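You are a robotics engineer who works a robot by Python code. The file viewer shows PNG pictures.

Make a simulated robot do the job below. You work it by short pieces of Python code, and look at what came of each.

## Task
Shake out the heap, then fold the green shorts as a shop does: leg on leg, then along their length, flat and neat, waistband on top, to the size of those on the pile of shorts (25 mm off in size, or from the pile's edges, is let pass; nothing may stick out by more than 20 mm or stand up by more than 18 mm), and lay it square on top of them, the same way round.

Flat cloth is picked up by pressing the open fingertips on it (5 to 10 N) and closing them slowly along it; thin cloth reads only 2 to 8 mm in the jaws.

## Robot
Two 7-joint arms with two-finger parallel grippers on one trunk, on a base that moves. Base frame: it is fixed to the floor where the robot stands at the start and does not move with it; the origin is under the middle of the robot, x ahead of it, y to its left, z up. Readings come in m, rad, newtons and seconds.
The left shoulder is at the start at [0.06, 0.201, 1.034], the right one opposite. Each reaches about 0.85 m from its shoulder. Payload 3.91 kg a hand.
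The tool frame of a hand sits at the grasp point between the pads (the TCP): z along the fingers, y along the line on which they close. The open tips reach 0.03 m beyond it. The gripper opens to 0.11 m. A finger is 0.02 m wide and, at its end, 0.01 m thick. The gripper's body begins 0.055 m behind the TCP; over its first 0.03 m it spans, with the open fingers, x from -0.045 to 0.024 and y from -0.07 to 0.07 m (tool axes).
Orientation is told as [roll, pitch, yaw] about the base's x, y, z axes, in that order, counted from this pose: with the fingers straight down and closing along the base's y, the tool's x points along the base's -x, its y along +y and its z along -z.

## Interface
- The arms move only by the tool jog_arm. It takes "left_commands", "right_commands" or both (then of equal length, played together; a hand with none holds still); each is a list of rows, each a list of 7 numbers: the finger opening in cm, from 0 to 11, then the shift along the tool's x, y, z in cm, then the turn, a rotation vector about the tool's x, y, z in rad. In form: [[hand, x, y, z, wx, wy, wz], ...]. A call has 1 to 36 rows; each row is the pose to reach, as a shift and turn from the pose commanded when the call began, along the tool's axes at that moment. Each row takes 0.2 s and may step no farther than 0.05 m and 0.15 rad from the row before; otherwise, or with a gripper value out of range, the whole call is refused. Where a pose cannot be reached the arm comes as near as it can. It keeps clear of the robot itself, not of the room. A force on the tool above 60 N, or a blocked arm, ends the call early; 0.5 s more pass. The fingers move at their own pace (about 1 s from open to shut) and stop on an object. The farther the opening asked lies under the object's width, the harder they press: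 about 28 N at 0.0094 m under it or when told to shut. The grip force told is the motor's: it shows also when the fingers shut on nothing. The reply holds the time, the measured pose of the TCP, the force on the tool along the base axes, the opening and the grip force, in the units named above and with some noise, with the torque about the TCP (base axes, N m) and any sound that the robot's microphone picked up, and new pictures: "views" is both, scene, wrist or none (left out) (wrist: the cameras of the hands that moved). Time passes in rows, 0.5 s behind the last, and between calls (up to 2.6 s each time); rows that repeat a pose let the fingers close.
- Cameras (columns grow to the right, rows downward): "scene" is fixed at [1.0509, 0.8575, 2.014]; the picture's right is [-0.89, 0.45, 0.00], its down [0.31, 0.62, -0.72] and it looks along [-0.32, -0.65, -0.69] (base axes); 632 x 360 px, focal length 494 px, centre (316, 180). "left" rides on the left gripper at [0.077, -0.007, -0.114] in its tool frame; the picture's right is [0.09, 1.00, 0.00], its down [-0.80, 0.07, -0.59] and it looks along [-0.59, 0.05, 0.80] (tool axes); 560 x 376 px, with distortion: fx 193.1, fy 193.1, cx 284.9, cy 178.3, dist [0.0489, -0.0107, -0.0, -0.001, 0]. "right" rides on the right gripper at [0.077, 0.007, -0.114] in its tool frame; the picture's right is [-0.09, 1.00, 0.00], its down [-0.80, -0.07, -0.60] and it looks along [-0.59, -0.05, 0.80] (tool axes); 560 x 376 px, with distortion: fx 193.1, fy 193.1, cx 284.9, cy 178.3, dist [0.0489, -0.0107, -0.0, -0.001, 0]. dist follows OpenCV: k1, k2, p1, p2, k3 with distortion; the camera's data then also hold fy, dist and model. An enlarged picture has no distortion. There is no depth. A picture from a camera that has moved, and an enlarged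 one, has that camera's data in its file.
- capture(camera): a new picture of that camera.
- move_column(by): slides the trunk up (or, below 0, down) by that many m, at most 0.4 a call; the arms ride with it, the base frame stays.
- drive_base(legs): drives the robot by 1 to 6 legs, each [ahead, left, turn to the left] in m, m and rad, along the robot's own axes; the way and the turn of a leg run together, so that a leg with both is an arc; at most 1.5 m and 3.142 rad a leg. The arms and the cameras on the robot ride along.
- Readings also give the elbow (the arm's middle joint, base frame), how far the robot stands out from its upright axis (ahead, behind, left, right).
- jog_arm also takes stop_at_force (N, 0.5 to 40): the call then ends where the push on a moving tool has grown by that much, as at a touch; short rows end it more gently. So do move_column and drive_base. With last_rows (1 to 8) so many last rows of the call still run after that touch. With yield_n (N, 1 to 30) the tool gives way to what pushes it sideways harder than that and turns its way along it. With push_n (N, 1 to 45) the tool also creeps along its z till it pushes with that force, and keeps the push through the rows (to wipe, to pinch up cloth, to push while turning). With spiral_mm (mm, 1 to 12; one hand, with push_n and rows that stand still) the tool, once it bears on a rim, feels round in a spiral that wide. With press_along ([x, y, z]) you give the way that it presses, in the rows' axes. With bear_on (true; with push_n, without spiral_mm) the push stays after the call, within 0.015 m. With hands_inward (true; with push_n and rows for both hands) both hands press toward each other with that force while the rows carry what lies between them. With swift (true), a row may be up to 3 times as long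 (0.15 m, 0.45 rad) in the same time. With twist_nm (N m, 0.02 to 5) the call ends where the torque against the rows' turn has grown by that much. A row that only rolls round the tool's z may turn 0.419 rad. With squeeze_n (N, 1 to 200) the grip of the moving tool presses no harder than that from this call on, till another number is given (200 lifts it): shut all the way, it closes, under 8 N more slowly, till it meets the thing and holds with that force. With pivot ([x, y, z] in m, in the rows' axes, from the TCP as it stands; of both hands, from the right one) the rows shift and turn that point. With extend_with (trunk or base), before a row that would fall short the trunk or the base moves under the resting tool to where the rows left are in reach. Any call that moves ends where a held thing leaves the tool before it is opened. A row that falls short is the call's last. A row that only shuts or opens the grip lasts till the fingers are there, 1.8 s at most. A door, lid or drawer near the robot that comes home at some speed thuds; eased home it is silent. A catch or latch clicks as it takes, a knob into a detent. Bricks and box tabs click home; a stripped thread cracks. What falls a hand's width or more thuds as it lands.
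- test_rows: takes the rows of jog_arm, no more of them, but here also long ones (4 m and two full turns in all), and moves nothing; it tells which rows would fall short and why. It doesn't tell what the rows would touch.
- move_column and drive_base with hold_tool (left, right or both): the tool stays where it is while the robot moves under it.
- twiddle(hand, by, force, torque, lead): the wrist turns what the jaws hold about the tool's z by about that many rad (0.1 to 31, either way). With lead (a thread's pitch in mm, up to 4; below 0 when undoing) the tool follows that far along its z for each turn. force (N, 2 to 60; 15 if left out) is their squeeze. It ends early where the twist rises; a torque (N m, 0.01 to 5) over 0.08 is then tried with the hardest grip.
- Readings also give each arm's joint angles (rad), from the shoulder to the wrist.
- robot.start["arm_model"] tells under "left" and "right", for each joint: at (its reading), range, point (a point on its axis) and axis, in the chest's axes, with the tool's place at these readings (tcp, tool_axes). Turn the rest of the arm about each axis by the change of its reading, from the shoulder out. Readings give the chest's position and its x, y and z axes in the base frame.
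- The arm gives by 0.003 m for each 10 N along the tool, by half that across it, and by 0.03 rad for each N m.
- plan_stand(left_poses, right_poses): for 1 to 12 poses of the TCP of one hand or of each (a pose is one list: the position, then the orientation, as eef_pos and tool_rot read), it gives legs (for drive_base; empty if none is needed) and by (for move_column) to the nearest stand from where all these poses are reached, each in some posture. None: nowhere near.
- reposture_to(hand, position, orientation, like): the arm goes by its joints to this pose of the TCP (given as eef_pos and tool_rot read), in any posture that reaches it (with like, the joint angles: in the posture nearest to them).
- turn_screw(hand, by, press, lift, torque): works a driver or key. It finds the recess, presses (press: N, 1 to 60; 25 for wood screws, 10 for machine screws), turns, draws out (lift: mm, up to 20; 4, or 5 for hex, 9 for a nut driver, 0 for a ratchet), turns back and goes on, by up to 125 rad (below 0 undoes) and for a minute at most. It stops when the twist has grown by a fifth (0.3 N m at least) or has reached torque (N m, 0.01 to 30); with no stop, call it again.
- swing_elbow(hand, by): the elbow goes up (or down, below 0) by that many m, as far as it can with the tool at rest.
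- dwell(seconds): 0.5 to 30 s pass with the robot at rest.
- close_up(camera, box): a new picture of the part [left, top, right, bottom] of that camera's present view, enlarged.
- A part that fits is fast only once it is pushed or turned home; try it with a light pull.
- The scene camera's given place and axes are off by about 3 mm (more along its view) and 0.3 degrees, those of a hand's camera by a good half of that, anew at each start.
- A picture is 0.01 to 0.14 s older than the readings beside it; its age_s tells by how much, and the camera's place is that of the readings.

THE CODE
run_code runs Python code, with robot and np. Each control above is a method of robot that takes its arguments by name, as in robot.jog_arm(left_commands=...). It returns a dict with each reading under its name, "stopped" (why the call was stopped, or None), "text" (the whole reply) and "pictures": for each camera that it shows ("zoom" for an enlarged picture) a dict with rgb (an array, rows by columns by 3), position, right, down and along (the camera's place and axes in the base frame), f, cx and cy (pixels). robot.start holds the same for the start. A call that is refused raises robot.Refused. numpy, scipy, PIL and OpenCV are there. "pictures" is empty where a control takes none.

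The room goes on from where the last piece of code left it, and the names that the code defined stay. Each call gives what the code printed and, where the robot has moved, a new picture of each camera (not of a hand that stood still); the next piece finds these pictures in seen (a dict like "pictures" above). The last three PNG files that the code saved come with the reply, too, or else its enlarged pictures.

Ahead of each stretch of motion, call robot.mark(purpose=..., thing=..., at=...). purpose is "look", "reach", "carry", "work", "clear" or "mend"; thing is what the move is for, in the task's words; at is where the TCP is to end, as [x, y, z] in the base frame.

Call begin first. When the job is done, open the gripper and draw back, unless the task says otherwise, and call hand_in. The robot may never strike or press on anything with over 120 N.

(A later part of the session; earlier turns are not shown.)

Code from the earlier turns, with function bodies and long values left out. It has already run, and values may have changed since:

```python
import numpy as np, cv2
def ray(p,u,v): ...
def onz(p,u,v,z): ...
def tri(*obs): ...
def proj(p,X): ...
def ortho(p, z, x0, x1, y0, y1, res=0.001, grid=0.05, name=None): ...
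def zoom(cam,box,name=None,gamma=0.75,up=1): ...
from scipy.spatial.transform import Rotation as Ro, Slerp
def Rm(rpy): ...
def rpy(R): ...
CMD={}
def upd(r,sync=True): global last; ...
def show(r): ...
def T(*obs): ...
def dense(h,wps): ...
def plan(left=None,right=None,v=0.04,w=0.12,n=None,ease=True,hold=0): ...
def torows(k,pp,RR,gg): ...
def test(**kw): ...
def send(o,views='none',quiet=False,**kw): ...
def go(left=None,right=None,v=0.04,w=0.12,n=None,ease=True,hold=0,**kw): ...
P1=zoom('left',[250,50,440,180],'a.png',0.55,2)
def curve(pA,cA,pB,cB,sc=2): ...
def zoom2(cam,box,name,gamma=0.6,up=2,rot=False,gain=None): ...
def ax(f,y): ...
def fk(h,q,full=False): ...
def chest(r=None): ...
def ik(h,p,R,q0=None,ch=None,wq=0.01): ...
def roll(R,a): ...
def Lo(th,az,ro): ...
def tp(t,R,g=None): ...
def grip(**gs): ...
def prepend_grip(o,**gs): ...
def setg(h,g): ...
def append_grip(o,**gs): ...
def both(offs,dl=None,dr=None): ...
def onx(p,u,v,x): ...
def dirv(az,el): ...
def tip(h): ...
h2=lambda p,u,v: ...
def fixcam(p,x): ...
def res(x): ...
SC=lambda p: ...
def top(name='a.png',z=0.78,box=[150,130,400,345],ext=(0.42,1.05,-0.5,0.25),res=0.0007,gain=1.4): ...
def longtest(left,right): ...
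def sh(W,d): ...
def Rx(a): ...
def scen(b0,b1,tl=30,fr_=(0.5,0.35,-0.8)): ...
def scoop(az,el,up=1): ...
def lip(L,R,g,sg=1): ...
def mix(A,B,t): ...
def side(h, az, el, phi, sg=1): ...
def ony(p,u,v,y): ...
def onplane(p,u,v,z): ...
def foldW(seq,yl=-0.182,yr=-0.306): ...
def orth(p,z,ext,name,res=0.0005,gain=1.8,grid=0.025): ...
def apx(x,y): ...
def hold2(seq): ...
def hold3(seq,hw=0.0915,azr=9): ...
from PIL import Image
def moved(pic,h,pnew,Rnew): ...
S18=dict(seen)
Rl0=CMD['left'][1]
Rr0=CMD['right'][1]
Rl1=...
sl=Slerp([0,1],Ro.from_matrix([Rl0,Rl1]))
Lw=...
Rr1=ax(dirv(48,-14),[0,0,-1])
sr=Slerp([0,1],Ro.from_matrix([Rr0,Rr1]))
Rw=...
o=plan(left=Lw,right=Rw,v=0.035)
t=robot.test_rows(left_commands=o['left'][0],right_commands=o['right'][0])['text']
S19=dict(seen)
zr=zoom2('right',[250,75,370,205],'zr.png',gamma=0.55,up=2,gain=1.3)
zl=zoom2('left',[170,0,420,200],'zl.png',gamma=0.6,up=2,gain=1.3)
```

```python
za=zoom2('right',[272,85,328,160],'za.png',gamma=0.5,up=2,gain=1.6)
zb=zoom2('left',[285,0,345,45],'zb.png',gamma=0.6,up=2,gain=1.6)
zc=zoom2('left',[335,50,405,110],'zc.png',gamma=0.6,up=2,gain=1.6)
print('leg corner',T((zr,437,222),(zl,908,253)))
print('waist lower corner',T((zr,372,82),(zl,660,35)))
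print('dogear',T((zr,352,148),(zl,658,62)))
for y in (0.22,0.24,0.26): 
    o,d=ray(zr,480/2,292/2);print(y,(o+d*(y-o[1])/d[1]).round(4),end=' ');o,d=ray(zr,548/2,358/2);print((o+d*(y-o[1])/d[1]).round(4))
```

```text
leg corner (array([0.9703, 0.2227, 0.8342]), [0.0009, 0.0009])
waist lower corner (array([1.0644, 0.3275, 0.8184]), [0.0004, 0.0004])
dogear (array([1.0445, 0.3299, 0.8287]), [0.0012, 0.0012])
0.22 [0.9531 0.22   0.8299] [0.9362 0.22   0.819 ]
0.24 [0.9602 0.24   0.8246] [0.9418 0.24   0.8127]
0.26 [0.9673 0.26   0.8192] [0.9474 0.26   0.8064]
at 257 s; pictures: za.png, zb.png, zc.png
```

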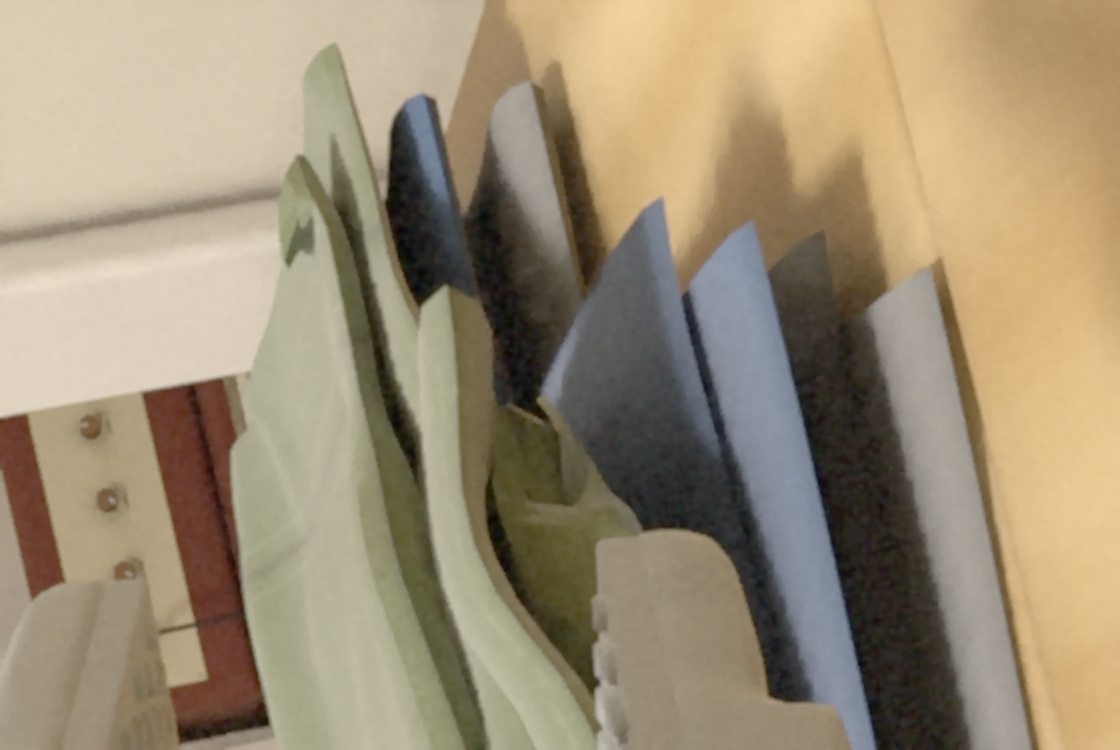

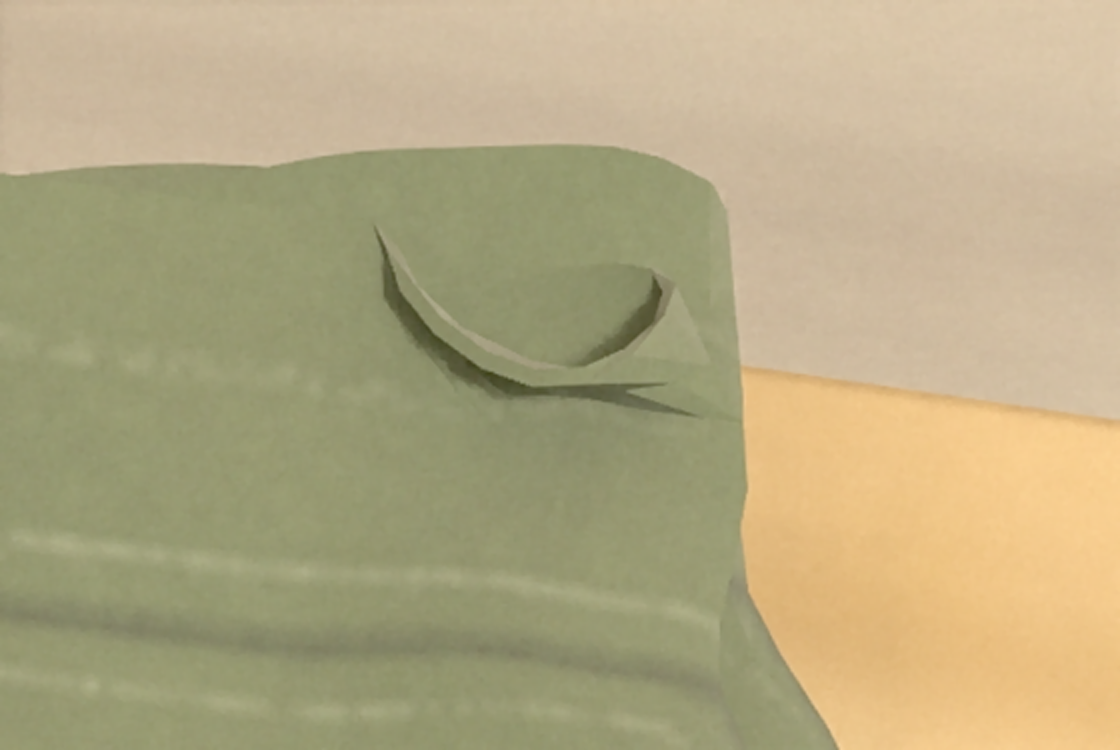

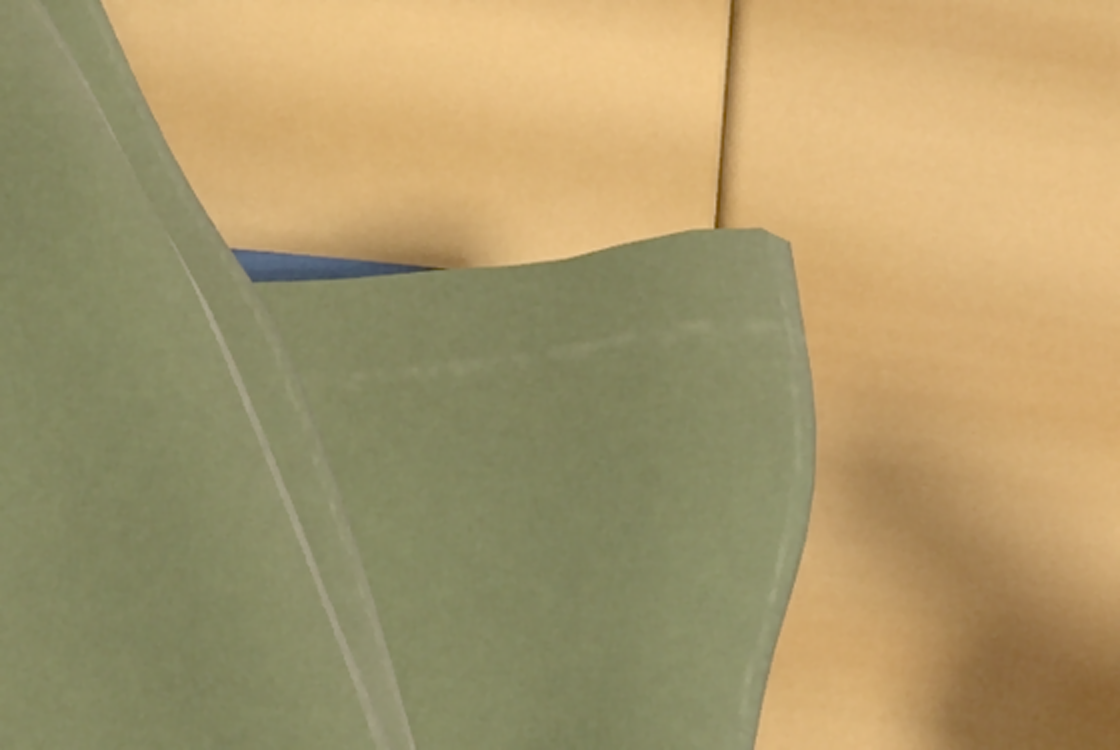

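```python
def camview(h,p,R): return moved(S19[h],h,p,R)
def rolled(az,el,ro):
    R0=ax(dirv(az,el),[0,0,-1])
    return R0@Ro.from_rotvec([0,0,np.radians(ro)]).as_matrix()
for az,el,ro in ((48,0,60),(55,0,70),(55,-5,80)):
    Rr2=rolled(az,el,ro)
    cam=np.array([0.82,0.0,0.833]);p=cam-Rr2@np.array([0.077,0.007,-0.114])
    q=camview('right',p,Rr2)
    print(az,el,ro,p.round(3),Rr2[:,0].round(2),[np.round(proj(q,np.array(x))).tolist() for x in ([0.77,0.24,0.835],[0.78,0.5,0.835],[0.97,0.22,0.835],[1.06,0.33,0.835],[0.77,0.24,0.80])])
    test(right=[(p,Rr2,3.6)],v=0.03)
```

```text
48 0 60 [0.872 0.106 0.903] [ 0.37 -0.33 -0.87] [[[500.0, 157.0]], [[463.0, 135.0]], [[314.0, 51.0]], [[307.0, 47.0]], [[550.0, 119.0]]]
11 rows: every row is in reach
55 0 70 [0.869 0.105 0.908] [ 0.28 -0.2  -0.94] [[[498.0, 102.0]], [[456.0, 89.0]], [[288.0, 35.0]], [[281.0, 32.0]], [[542.0, 52.0]]]
12 rows: every row is in reach
55 -5 80 [0.884 0.102 0.9  ] [ 0.09 -0.17 -0.98] [[[519.0, 80.0]], [[468.0, 75.0]], [[287.0, 60.0]], [[280.0, 59.0]], [[556.0, 22.0]]]
13 rows: every row is in reach
at 257 s; pictures: scene
```

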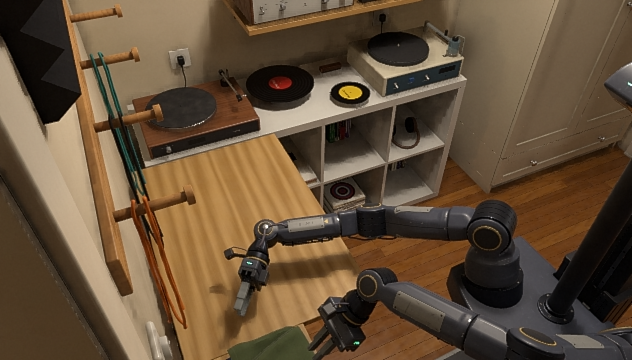

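```python
Rr2=rolled(55,0,66)
cam=np.array([0.82,0.005,0.834]);p=cam-Rr2@np.array([0.077,0.007,-0.114])
robot.mark(purpose="look", thing="height of the green shorts on the pile", at=p.round(3).tolist())
r=go(right=[(p,Rr2,3.6)],v=0.03,w=0.13)
def sideview(pic,y,ext,name,res=0.0003,gain=1.8):
    x0,x1,z0,z1=ext
    xs=np.arange(x0,x1,res);zs_=np.arange(z1,z0,-res)
    X,Z=np.meshgrid(xs,zs_);P=np.stack([X.ravel(),np.full(X.size,y),Z.ravel()],1)
    uv=np.asarray(proj(pic,P)).reshape(X.shape+(2,)).astype(np.float32)
    im=cv2.remap(pic['rgb'],uv[...,0],uv[...,1],cv2.INTER_CUBIC)
    im=(np.clip(im/255.*gain,0,1)**0.65*255).astype(np.uint8).copy()
    for z in np.arange(np.ceil(z0*100)/100,z1,0.01):
        v=int((z1-z)/res);im[v:v+1,::4]=(255,0,0);cv2.putText(im,'%.2f'%z,(2,v-2),0,0.4,(255,255,0),1)
    for x in np.arange(np.ceil(x0*40)/40,x1,0.025):
        u=int((x-x0)/res);im[::6,u:u+1]=(255,0,0);cv2.putText(im,'%.3f'%x,(u+2,12),0,0.4,(0,255,255),1)
    Image.fromarray(im).save(name)
z1=robot.close_up(camera='right',box=[270,0,560,190])['pictures']['zoom']
print(z1['position'])
sideview(z1,0.24,(0.74,1.03,0.77,0.89),'s1.png',res=0.00025)
Image.fromarray(z1['rgb']).resize((1120,750)).save('z1.png')
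```

```text
t 259.2 stopped None base [0.199, 0.5231, 0.003] chest [0.2036, 0.5189, 1.0505]
left [0.7925 0.3868 0.9889] [0.026 0.661 3.136] F [2.2, 2.7, 4.6] w 0.0162 0.1 elb [0.548, 0.676, 1.221]
right [0.8657 0.1125 0.9066] [-1.571 -1.154  2.531] F [-1.0, -2.1, 1.2] w 0.0351 0.0 elb [0.464, 0.078, 0.927]
["right joints allow a turn about the tool's z of: [1.92, -4.189]"]
[0.8203 0.0048 0.8338]
at 259 s; pictures: scene, right, s1.png, z1.png
```

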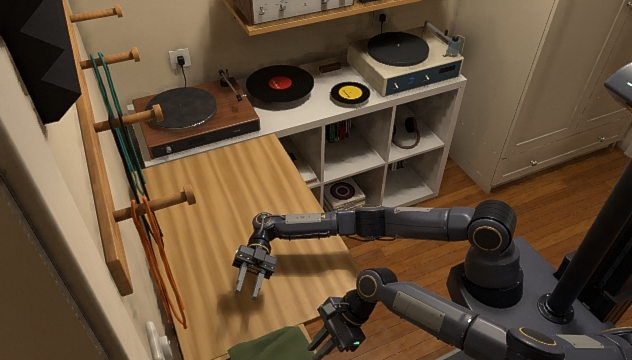

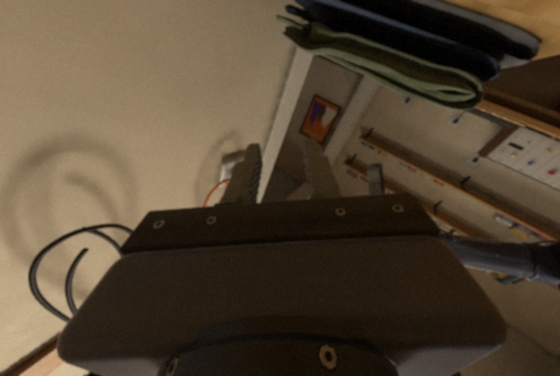

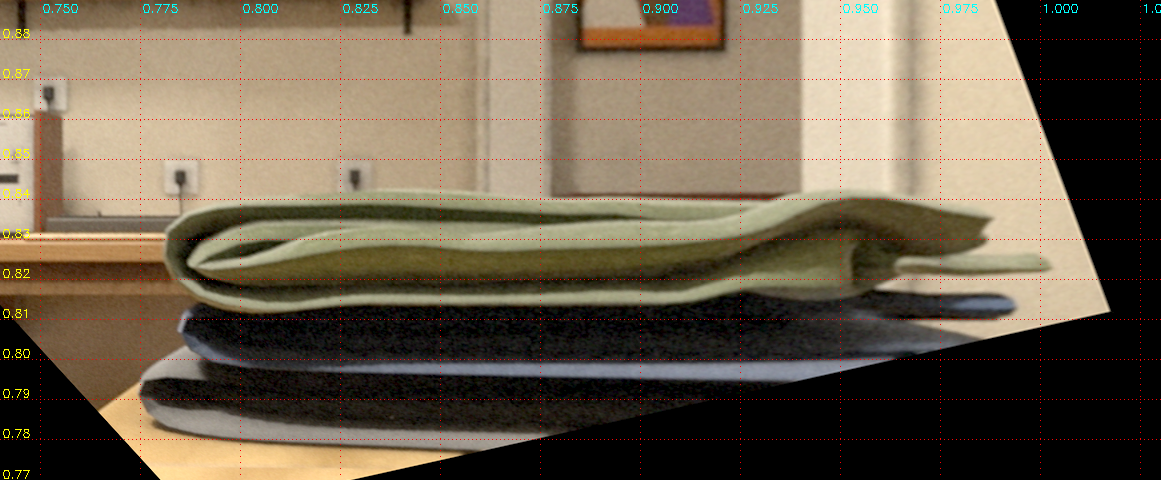

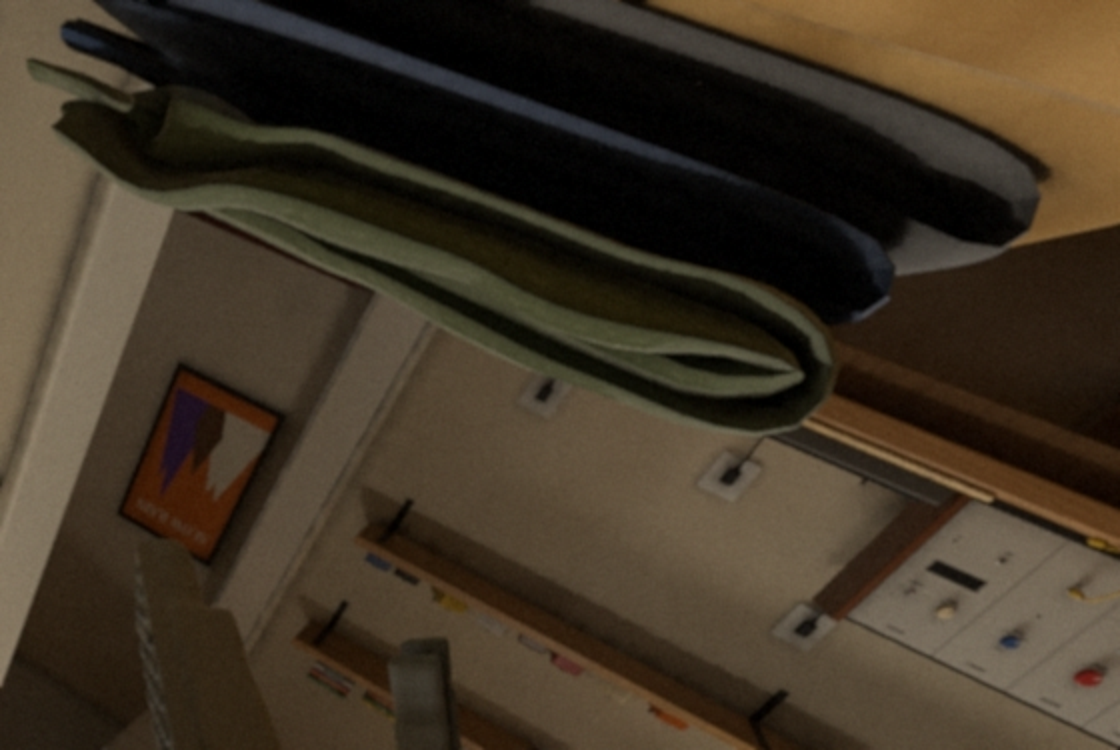

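```python
def topcam(az,el):
    R=ax(dirv(az,el),dirv(az+90,0))
    if R[2,0]<0: R=ax(dirv(az,el),dirv(az-90,0))
    return R
for az,el in ((-25,-48),(-15,-48),(-30,-44)):
    Rs=topcam(az,el)
    Lw=[tp([0.885,0.265,0.895],Rs,0),tp([0.912,0.232,0.85],Rs,0),tp([0.922,0.23,0.829],Rs,0),tp([0.955,0.23,0.828],Rs,0),tp([0.985,0.23,0.829],Rs,0),tp([0.985,0.235,0.86],Rs,0)]
    test(left=Lw,v=0.03)
```

```text
13 rows: left hand would fall short: row 8, 9, 10, 11, 12, 13 (row 8: joint 4 at its end (1 is at the shoulder); short by 0.011 m and 0.0 rad; no clear posture reaches the last pose from here; it does with the base 0.2 m ahead and 0.0 to the left; with extend_with the robot looks for a place from which the rows are in reach)
13 rows: left hand would fall short: row 8, 9, 10, 11, 12, 13 (row 8: joint 4 at its end (1 is at the shoulder); short by 0.026 m and 0.0 rad; no clear posture reaches the last pose from here; it does with the base 0.2 m ahead and 0.0 to the left; with extend_with the robot looks for a place from which the rows are in reach)
13 rows: left hand would fall short: row 9, 10, 11, 12, 13 (row 9: joint 4 at its end (1 is at the shoulder); short by 0.016 m and 0.0 rad; no clear posture reaches the last pose from here; it does with the base 0.2 m ahead and 0.0 to the left; with extend_with the robot looks for a place from which the rows are in reach)
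at 259 s; pictures: scene
```

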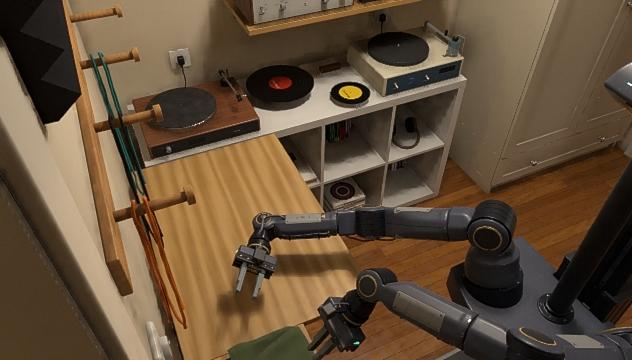

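```python
Rs=rolled(35,-40,8)
R2=CMD['right'][1]
sr=Slerp([0,1],Ro.from_matrix([R2,Rs]))
robot.mark(purpose="reach", thing="raised leg corner of the green shorts", at=tp([0.915,0.23,0.83],Rs)[0].round(3).tolist())
A=[tp([0.895,0.185,0.885],sr(0.6).as_matrix(),0.5),tp([0.908,0.226,0.853],Rs,0)]
B=[tp([0.92,0.231,0.831],Rs,0),tp([0.955,0.231,0.8295],Rs,0),tp([0.988,0.231,0.830],Rs,0)]
C=[tp([0.99,0.215,0.86],Rs,0)]
test(right=A+B+C,v=0.03)
print(Rs.round(2))
for c in ([-0.045,0.07,-0.055],[0.024,0.07,-0.055],[-0.045,0.07,-0.085],[0.077,0.007,-0.114]):
    print([ (w[0]+w[1]@np.array(c)).round(3).tolist() for w in (A[0],B[0],B[2])])
```

```text
16 rows: every row is in reach
[[ 0.49 -0.6   0.63]
 [-0.86 -0.25  0.44]
 [-0.11 -0.76 -0.64]]
[[0.778, 0.167, 0.895], [0.802, 0.215, 0.837], [0.87, 0.215, 0.836]]
[[0.809, 0.117, 0.859], [0.836, 0.155, 0.83], [0.904, 0.155, 0.829]]
[[0.76, 0.147, 0.908], [0.783, 0.202, 0.857], [0.851, 0.202, 0.856]]
[[0.841, 0.032, 0.904], [0.864, 0.1, 0.91], [0.932, 0.1, 0.909]]
at 259 s; pictures: scene
```

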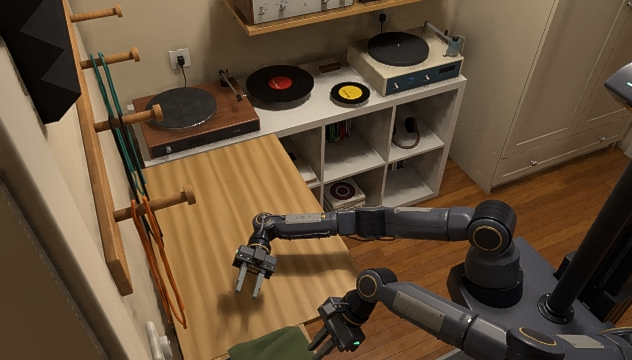

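```python
Rs=rolled(45,-42,8)
sr=Slerp([0,1],Ro.from_matrix([R2,Rs]))
A=[tp([0.895,0.185,0.885],sr(0.6).as_matrix(),0.5),tp([0.908,0.226,0.853],Rs,0)]
B=[tp([0.92,0.233,0.831],Rs,0),tp([0.955,0.233,0.8295],Rs,0),tp([0.988,0.233,0.830],Rs,0)]
sb=Slerp([0,1],Ro.from_matrix([Rs,R2]))
p2=CMD['right'][0].copy()
C=[tp([0.985,0.215,0.86],Rs,0),tp([0.94,0.165,0.895],sb(0.5).as_matrix(),2),(p2+[0.015,0.015,0],R2,3.6)]
test(right=A+B+C,v=0.03)
o=plan(right=A+B+C,v=0.03)
if 'every row' in robot.test_rows(right_commands=o['right'][0])['text']:
    robot.mark(purpose="reach", thing="raised leg corner of the green shorts", at=A[-1][0].round(3).tolist())
    r=go(right=A,v=0.03,w=0.13)
    robot.mark(purpose="work", thing="stroke the leg corner of the green shorts flat", at=B[-1][0].round(3).tolist())
    r=go(right=B,v=0.008,stop_at_force=6)
    zz=robot.close_up(camera='right',box=[200,60,380,200])['pictures']['zoom']
    Image.fromarray((np.clip(zz['rgb']/255.*1.5,0,1)**0.65*255).astype(np.uint8)).resize((1120,750)).save('z2.png')
    zl=zoom2('left',[320,30,440,130],'zl.png',gamma=0.6,up=2,gain=1.3)
```

```text
26 rows: every row is in reach
t 261.8 stopped None base [0.199, 0.5231, 0.003] chest [0.2037, 0.519, 1.0505]
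left [0.7924 0.3867 0.9889] [0.026 0.661 3.136] F [2.2, 2.7, 4.4] w 0.0162 0.1 elb [0.548, 0.676, 1.221]
right [0.8927 0.2102 0.8731] [-0.834 -0.101  2.26 ] F [-0.3, -1.5, 0.6] w 0.0 22.0 elb [0.473, 0.063, 0.991]
["right joints allow a turn about the tool's z of: [2.443, -3.84]"]
t 266.0 stopped None base [0.199, 0.5231, 0.003] chest [0.2041, 0.5193, 1.0505]
left [0.7926 0.3868 0.9889] [0.026 0.661 3.136] F [2.5, 2.7, 4.6] w 0.0162 0.1 elb [0.548, 0.676, 1.221]
right [0.973  0.2177 0.8498] [-0.834 -0.105  2.262] F [-0.2, 0.1, -0.4] w 0.0 22.1 elb [0.554, 0.157, 0.999]
["right joints allow a turn about the tool's z of: [2.443, -3.491]"]
at 266 s; pictures: scene, right, z2.png, zl.png
```

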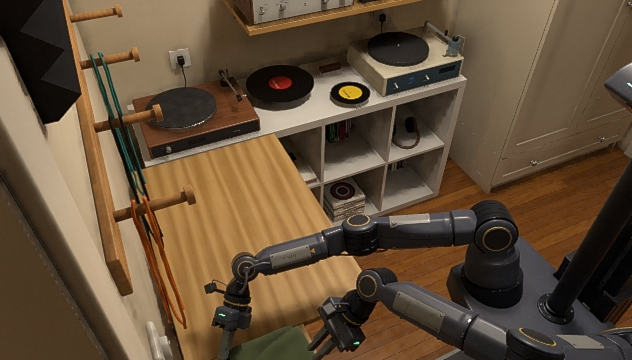

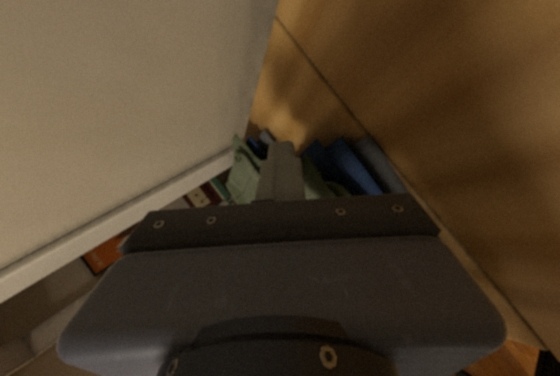

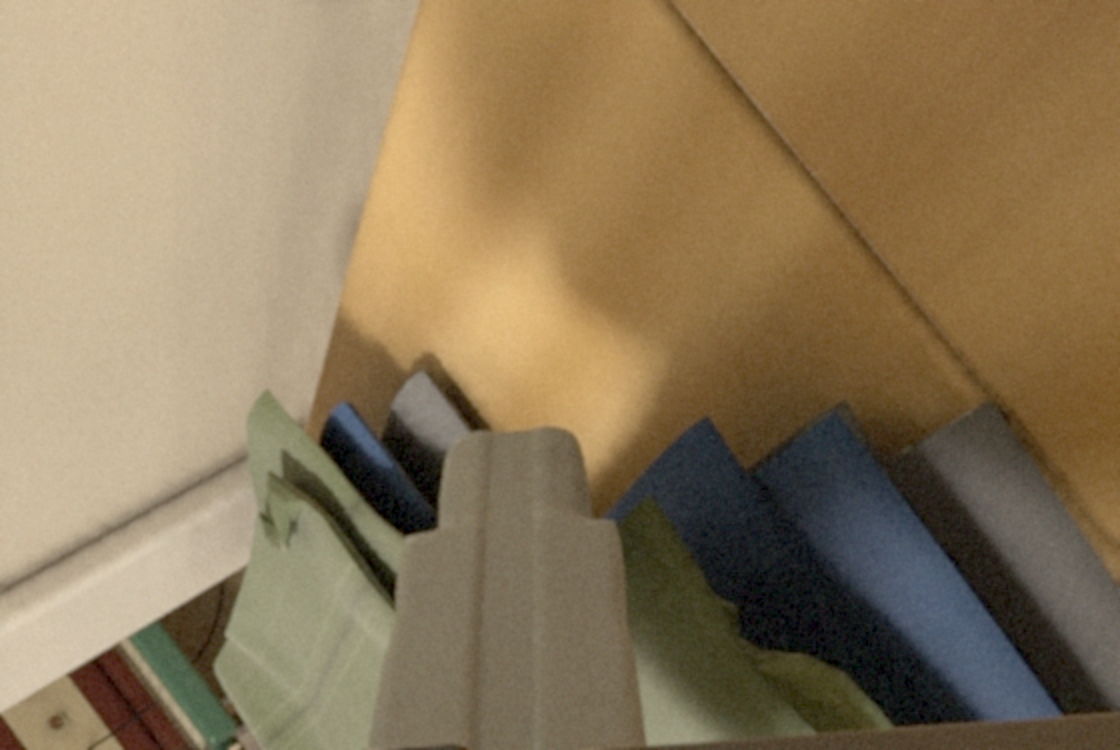

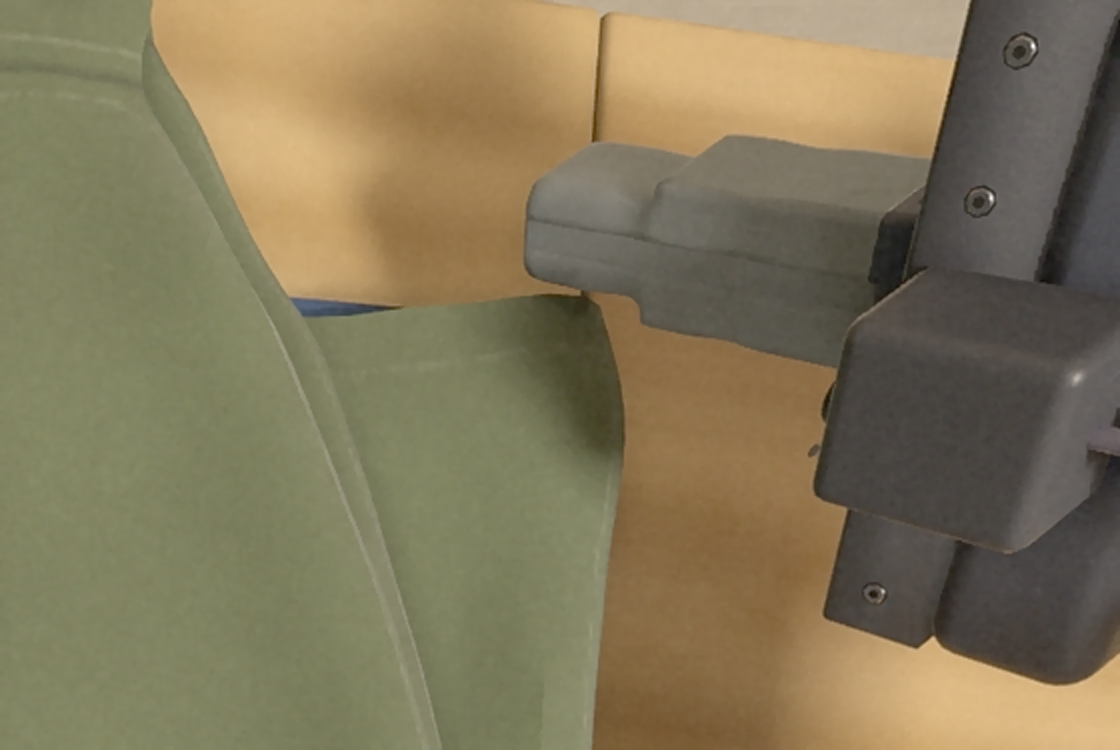

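```python
print(tip('right'),CMD['right'][2])
robot.mark(purpose="clear", thing="green shorts on the pile", at=C[-1][0].round(3).tolist())
r=go(right=C,v=0.03,w=0.13)
z1=robot.close_up(camera='right',box=[270,0,560,190])['pictures']['zoom']
print(z1['position'])
sideview(z1,0.24,(0.74,1.03,0.77,0.89),'s1.png',res=0.00025)
zl=zoom2('left',[170,0,420,200],'zl.png',gamma=0.6,up=2,gain=1.3)
orth(zl,0.828,(0.74,1.10,0.17,0.56),'o1.png',res=0.0004,gain=1.8)
```

```text
[0.988 0.233 0.83 ] 0.0
t 268.8 stopped None base [0.199, 0.5231, 0.003] chest [0.2037, 0.5189, 1.0502]
left [0.7926 0.3869 0.9888] [0.026 0.661 3.136] F [2.3, 2.5, 4.4] w 0.0162 0.0 elb [0.548, 0.676, 1.221]
right [0.8805 0.1278 0.9076] [-1.567 -1.154  2.529] F [-0.6, -0.1, 0.7] w 0.0344 0.0 elb [0.478, 0.092, 0.925]
["right joints allow a turn about the tool's z of: [1.92, -4.189]"]
[0.8352 0.02   0.8349]
at 269 s; pictures: scene, right, s1.png, zl.png, o1.png
```

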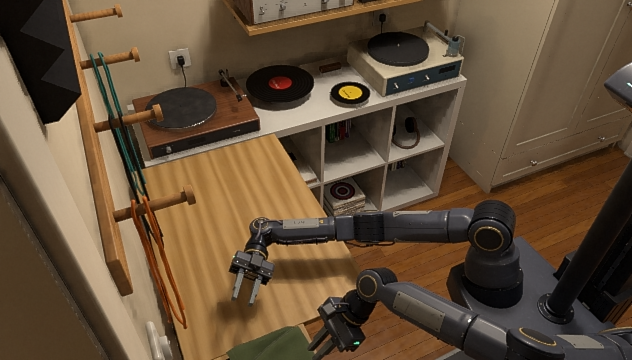

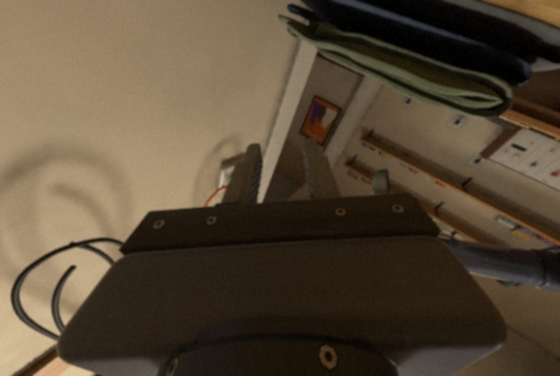

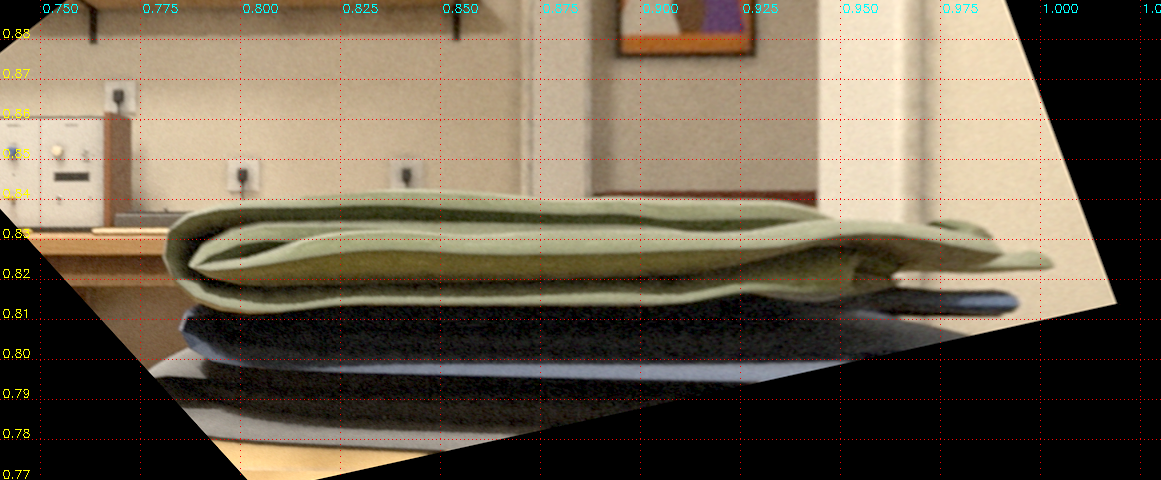

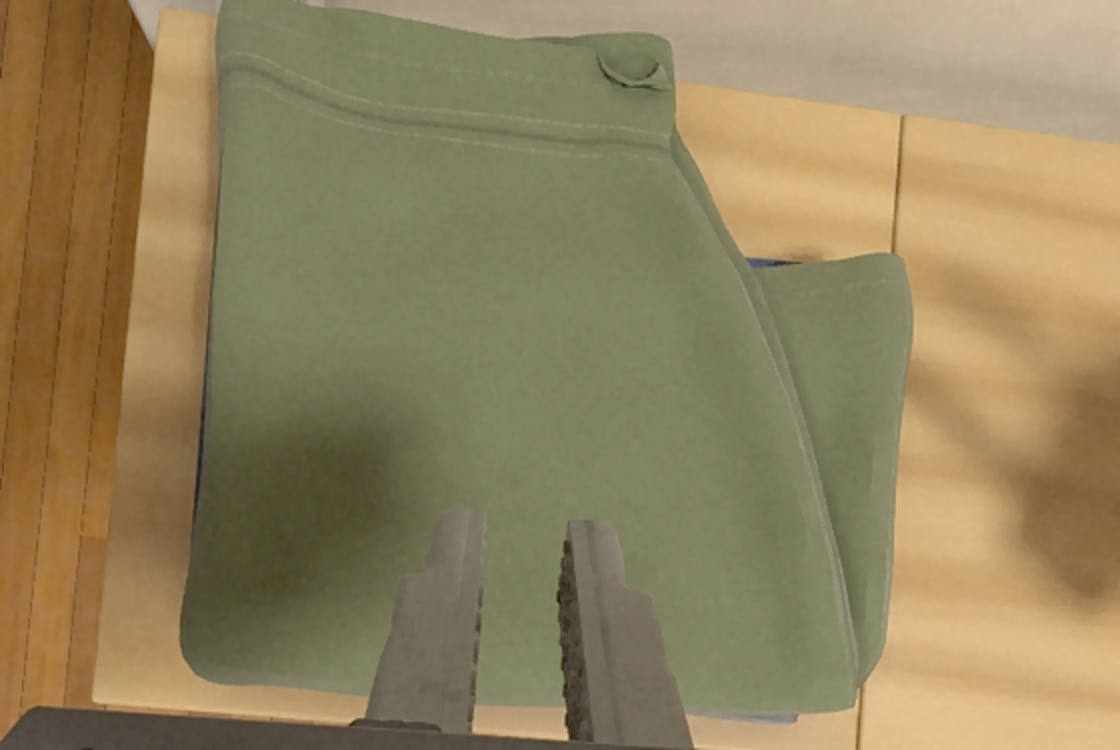

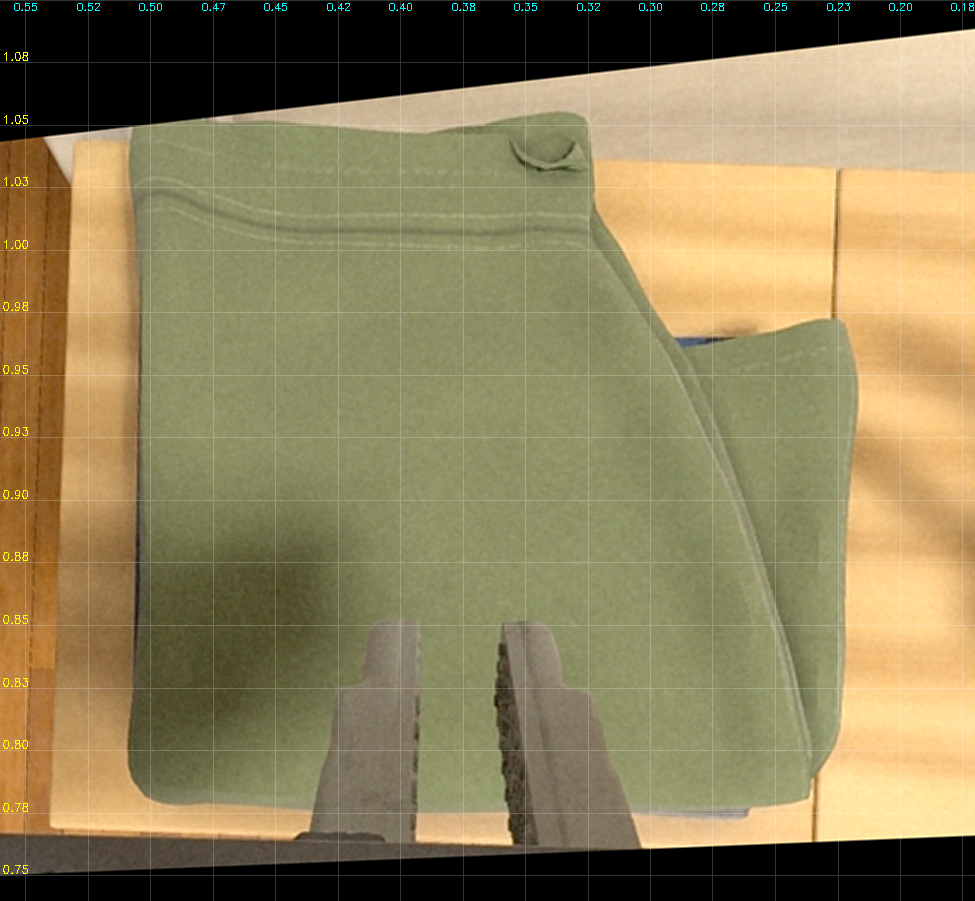

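```python
Rp=topcam(-8,-55)
def pat(x,y,g=6.0,zt=0.829,first=False,via=None):
    robot.mark(purpose="reach", thing="bulge behind the fold of the green shorts", at=tp([x,y,0.856],Rp)[0].round(3).tolist())
    go(left=(via or [])+[tp([x,y,0.856],Rp,g)],v=0.03,quiet=True)
    robot.mark(purpose="work", thing="pat the green shorts flat", at=tp([x,y,zt],Rp)[0].round(3).tolist())
    r=go(left=[tp([x,y,zt],Rp,g)],v=0.006,stop_at_force=5)
    print('tip',tip('left').round(4))
    return r
def side(name='s1.png'):
    z1=robot.close_up(camera='right',box=[270,0,560,190])['pictures']['zoom']
    sideview(z1,0.24,(0.74,1.03,0.77,0.89),name,res=0.00025)
test(left=[tp([0.835,0.315,0.89],Rp,6),tp([0.84,0.30,0.829],Rp,6)])
r=pat(0.84,0.30,via=[tp([0.835,0.315,0.89],Rp,6)])
side('s0.png')
r=go(left=[tp([0.84,0.302,0.862],Rp,6)],v=0.015)
side('s1.png')
```

```text
6 rows: every row is in reach
["left joints allow a turn about the tool's z of: [4.014, -1.745]"]
t 272.1 stopped None base [0.199, 0.5231, 0.003] chest [0.2037, 0.5187, 1.0502]
left [0.8235 0.303  0.8538] [-2.000e-03  6.130e-01  3.004e+00] F [0.5, 0.0, 1.1] w 0.0584 0.1 elb [0.563, 0.585, 1.11]
right [0.8806 0.1277 0.9076] [-1.567 -1.152  2.531] F [-0.5, -0.5, 0.8] w 0.0344 0.0 elb [0.478, 0.092, 0.925]
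["left joints allow a turn about the tool's z of: [4.189, -1.745]"]
tip [0.84  0.3   0.829]
t 273.2 stopped None base [0.199, 0.5231, 0.003] chest [0.2037, 0.5187, 1.0502]
left [0.824  0.3052 0.8867] [-2.000e-03  6.110e-01  3.002e+00] F [0.2, 0.2, 0.1] w 0.0584 0.0 elb [0.562, 0.591, 1.128]
right [0.8806 0.1277 0.9076] [-1.567 -1.154  2.531] F [-0.6, -0.3, 1.0] w 0.0344 0.0 elb [0.478, 0.092, 0.925]
["left joints allow a turn about the tool's z of: [4.014, -1.745]"]
at 273 s; pictures: scene, left, s0.png, s1.png
```

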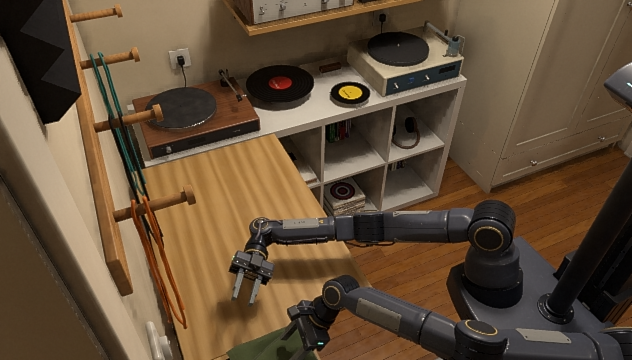

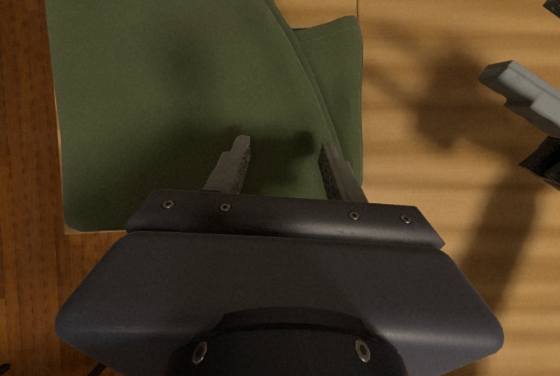

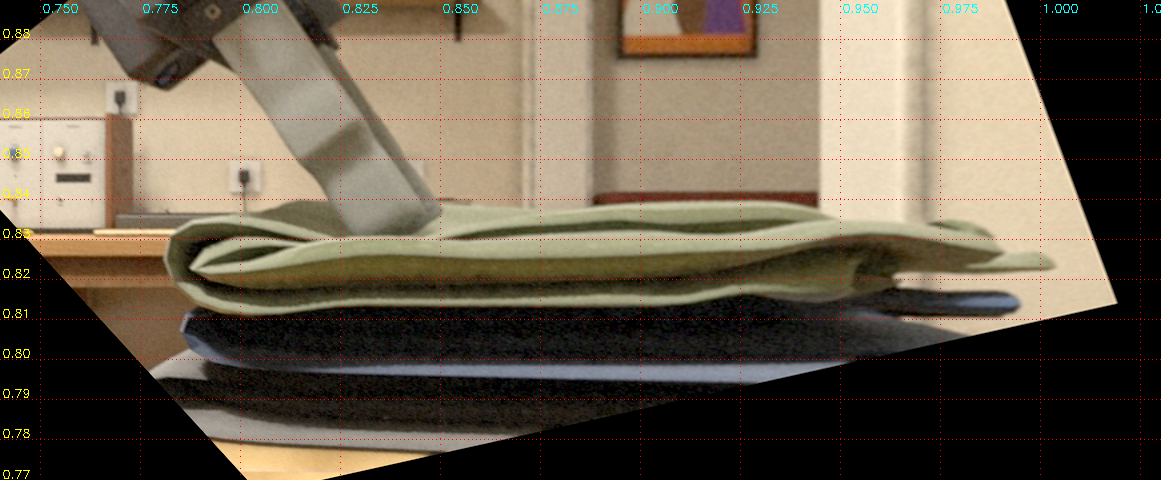

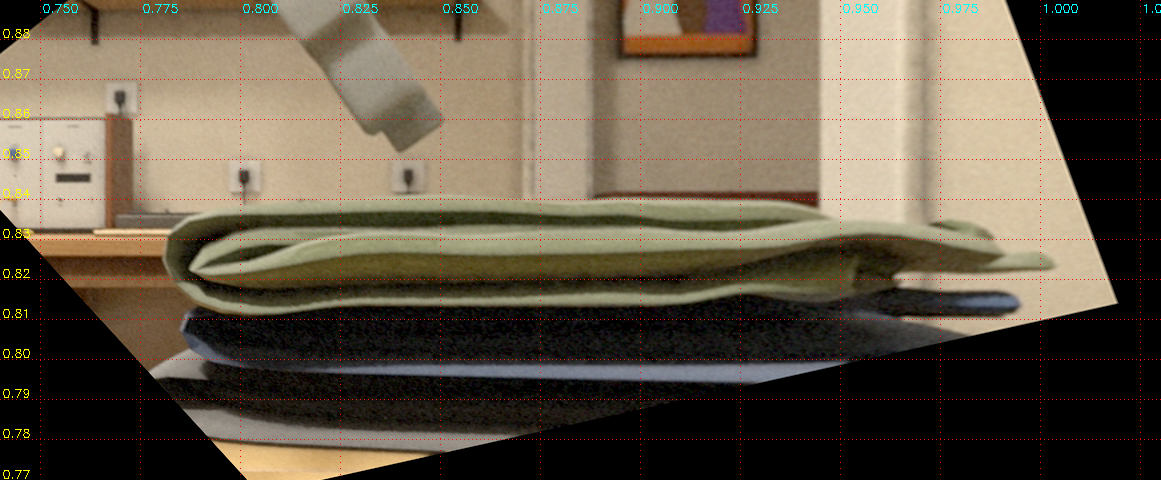

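```python
def ony(p,u,v,y):
    o,d=ray(p,u,v);return (o+d*(y-o[1])/d[1]).round(4)
def sil(pic,y,ext,name,res=0.0003): sideview(pic,y,ext,name,res=res,gain=2.0)
z1=robot.close_up(camera='right',box=[270,0,470,130])['pictures']['zoom']
sil(z1,0.495,(0.76,1.10,0.79,0.88),'a1.png')
sil(S19['right'],0.495,(0.76,1.10,0.79,0.88),'a2.png')
sil(S18['left'],0.495,(0.76,1.10,0.79,0.88),'a3.png')
im=np.vstack([np.array(Image.open(f)) for f in ('a1.png','a2.png','a3.png')]);Image.fromarray(im).save('a.png')
import os
for f in ('a1.png','a2.png','a3.png'): os.remove(f)
```

```text
at 273 s; pictures: a.png
```

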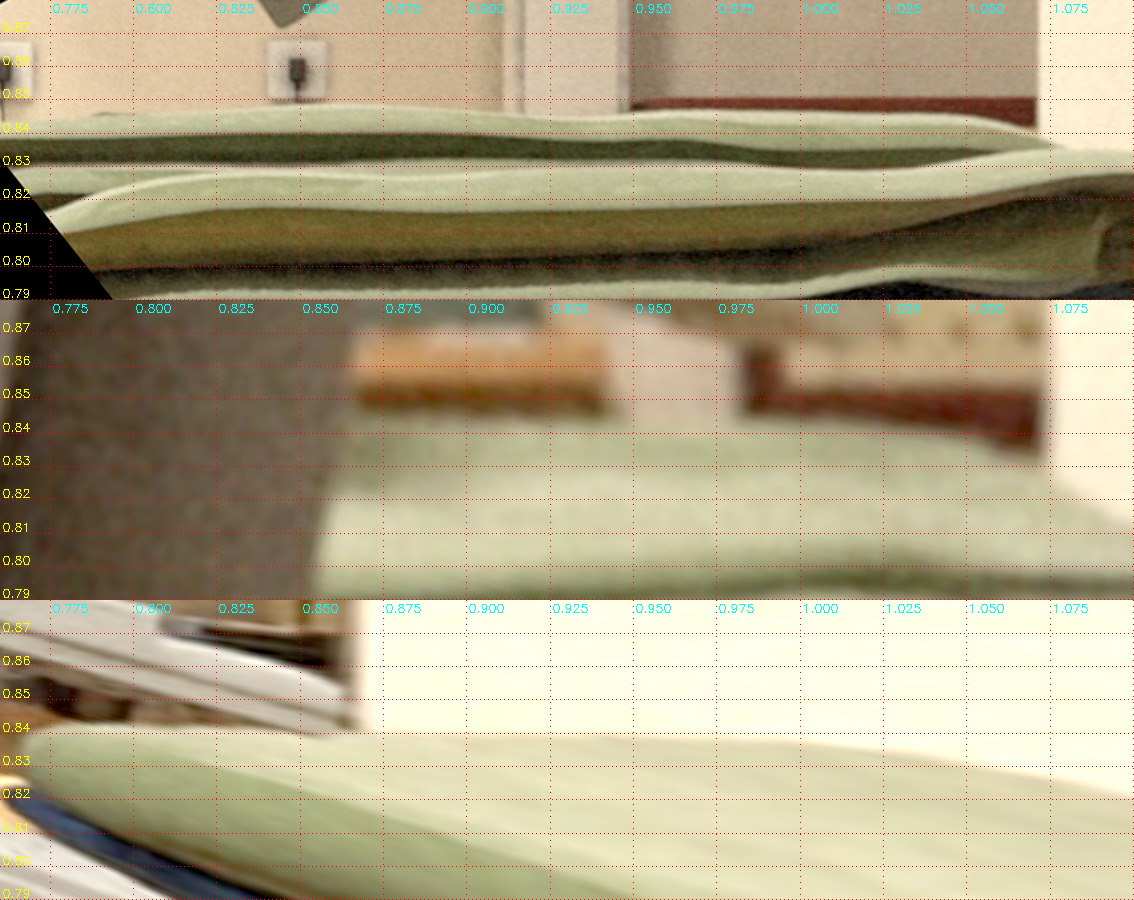

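```python
print('green waist corner',T((za,332,43),(zz,268,391)))
print('blue waist corner',T((za,428,95),(zz,345,402)))
print('grey waist corner',T((za,533,82),(zz,423,372)))
print('blue leg corners',T((za,660,198),(zz,708,417)),T((za,750,220),(zz,843,402)))
print('top waist corner',T((za,300,155),(zz,272,474)))
names=[k for k,v in globals().items() if isinstance(v,dict) and ('rgb' in v or any(isinstance(x,dict) and 'rgb' in x for x in v.values()))]
for k in names:
    v=globals()[k]
    items=[(k,v)] if 'rgb' in v else [(k+'.'+c,x) for c,x in v.items() if isinstance(x,dict) and 'rgb' in x]
    for n,p in items:
        if abs(p['position'][2]-2.014)<0.05: continue
        pts=np.array([[0.785,0.245,0.81],[0.79,0.515,0.81],[1.05,0.32,0.81],[1.05,0.51,0.81]])
        if ((pts-np.array(p['position']))@np.array(p['along'])).min()<=0: continue
        uv=np.asarray(proj(p,pts));h,w=p['rgb'].shape[:2]
        ins=((uv[:,0]>0)&(uv[:,0]<w)&(uv[:,1]>0)&(uv[:,1]<h))
        if ins.sum()>=3: print(n,np.round(p['position'],3),uv.round().astype(int).tolist())
```

```text
green waist corner (array([1.0604, 0.319 , 0.8204]), [0.0001, 0.0001])
blue waist corner (array([1.0505, 0.3232, 0.8045]), [0.0003, 0.0003])
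grey waist corner (array([1.0428, 0.3106, 0.7891]), [0.0001, 0.0001])
blue leg corners (array([0.9796, 0.2256, 0.8036]), [0.0004, 0.0004]) (array([0.9666, 0.2059, 0.8006]), [0.001, 0.001])
top waist corner (array([1.0458, 0.3284, 0.829 ]), [0.0001, 0.0001])
seen.right [0.836 0.02  0.835] [[523, 84], [461, 87], [288, 10], [334, 38]]
S0.right [ 0.275 -0.266  1.13 ] [[494, 247], [606, 243], [477, 292], [538, 291]]
S0.left [0.355 0.102 1.233] [[319, 212], [403, 218], [325, 260], [373, 263]]
zl [0.783 0.396 1.126] [[407, 347], [90, 326], [336, 42], [114, 18]]
z1 [0.836 0.02  0.835] [[698, 244], [534, 250], [51, 31], [182, 109]]
S1.left [5.540e-01 1.000e-03 1.233e+00] [[373, 159], [478, 168], [367, 229], [423, 233]]
L2 [5.540e-01 1.000e-03 1.233e+00] [[154, 111], [480, 141], [133, 339], [311, 349]]
S2.left [0.591 0.244 1.187] [[283, 81], [417, 95], [301, 169], [362, 173]]
P1 [0.591 0.244 1.187] [[102, 86], [488, 129], [155, 343], [332, 356]]
S3.right [ 0.568 -0.164  1.402] [[452, 12], [570, 0], [426, 104], [484, 98]]
q [ 0.82  -0.001  0.834] [[513, 40], [468, 58], [282, 41], [329, 51]]
S5.right [ 0.578 -0.405  1.362] [[287, 91], [272, 51], [340, 70], [325, 44]]
C4 [ 0.578 -0.405  1.362] [[317, 196], [285, 108], [436, 150], [402, 95]]
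C5 [ 0.61  -0.405  1.163] [[417, 367], [383, 297], [584, 325], [531, 282]]
S10.right [ 0.682 -0.536  1.044] [[186, 186], [175, 200], [136, 136], [136, 156]]
S11.right [ 0.595 -0.406  0.905] [[365, 106], [382, 89], [347, 165], [359, 147]]
S12.right [ 0.514 -0.499  0.973] [[273, 189], [272, 207], [246, 152], [250, 171]]
S12.left [ 0.456 -0.168  0.989] [[305, 306], [315, 388], [265, 269], [273, 312]]
S13.right [ 0.38  -0.479  0.972] [[257, 162], [260, 187], [233, 131], [239, 152]]
S13.left [ 0.321 -0.147  0.988] [[278, 267], [288, 338], [252, 248], [259, 286]]
S14.right [ 0.461 -0.336  1.038] [[396, 251], [377, 285], [372, 201], [365, 227]]
S14.left [ 0.453 -0.124  1.052] [[389, 256], [356, 312], [357, 208], [344, 243]]
S15.right [ 0.461 -0.336  1.038] [[396, 251], [377, 285], [372, 201], [365, 227]]
S15.left [ 0.453 -0.124  1.052] [[389, 256], [356, 312], [357, 208], [344, 243]]
S17.right [0.685 0.189 0.872] [[342, 119], [317, 281], [266, 98], [276, 175]]
S18.right [0.595 0.19  0.882] [[301, 77], [301, 230], [258, 83], [268, 154]]
S18.left [0.591 0.403 0.895] [[193385, -247], [297, 169], [255, 5], [258, 116]]
S19.right [ 0.873 -0.007  0.891] [[338, 254], [298, 225], [284, 94], [277, 132]]
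S19.left [0.783 0.396 1.127] [[361, 186], [195, 174], [324, 23], [206, 9]]
at 273 s; pictures: none, as the robot has not moved
```

```python
orth(P1,0.806,(0.74,1.10,0.17,0.58),'o2.png',res=0.0004,gain=1.6)
orth(P1,0.777,(0.74,1.10,0.17,0.58),'o3.png',res=0.0004,gain=1.6)
orth(S19['left'],0.777,(0.74,1.10,0.17,0.58),'o4.png',res=0.0004,gain=1.8)
```

```text
at 273 s; pictures: o2.png, o3.png, o4.png
```

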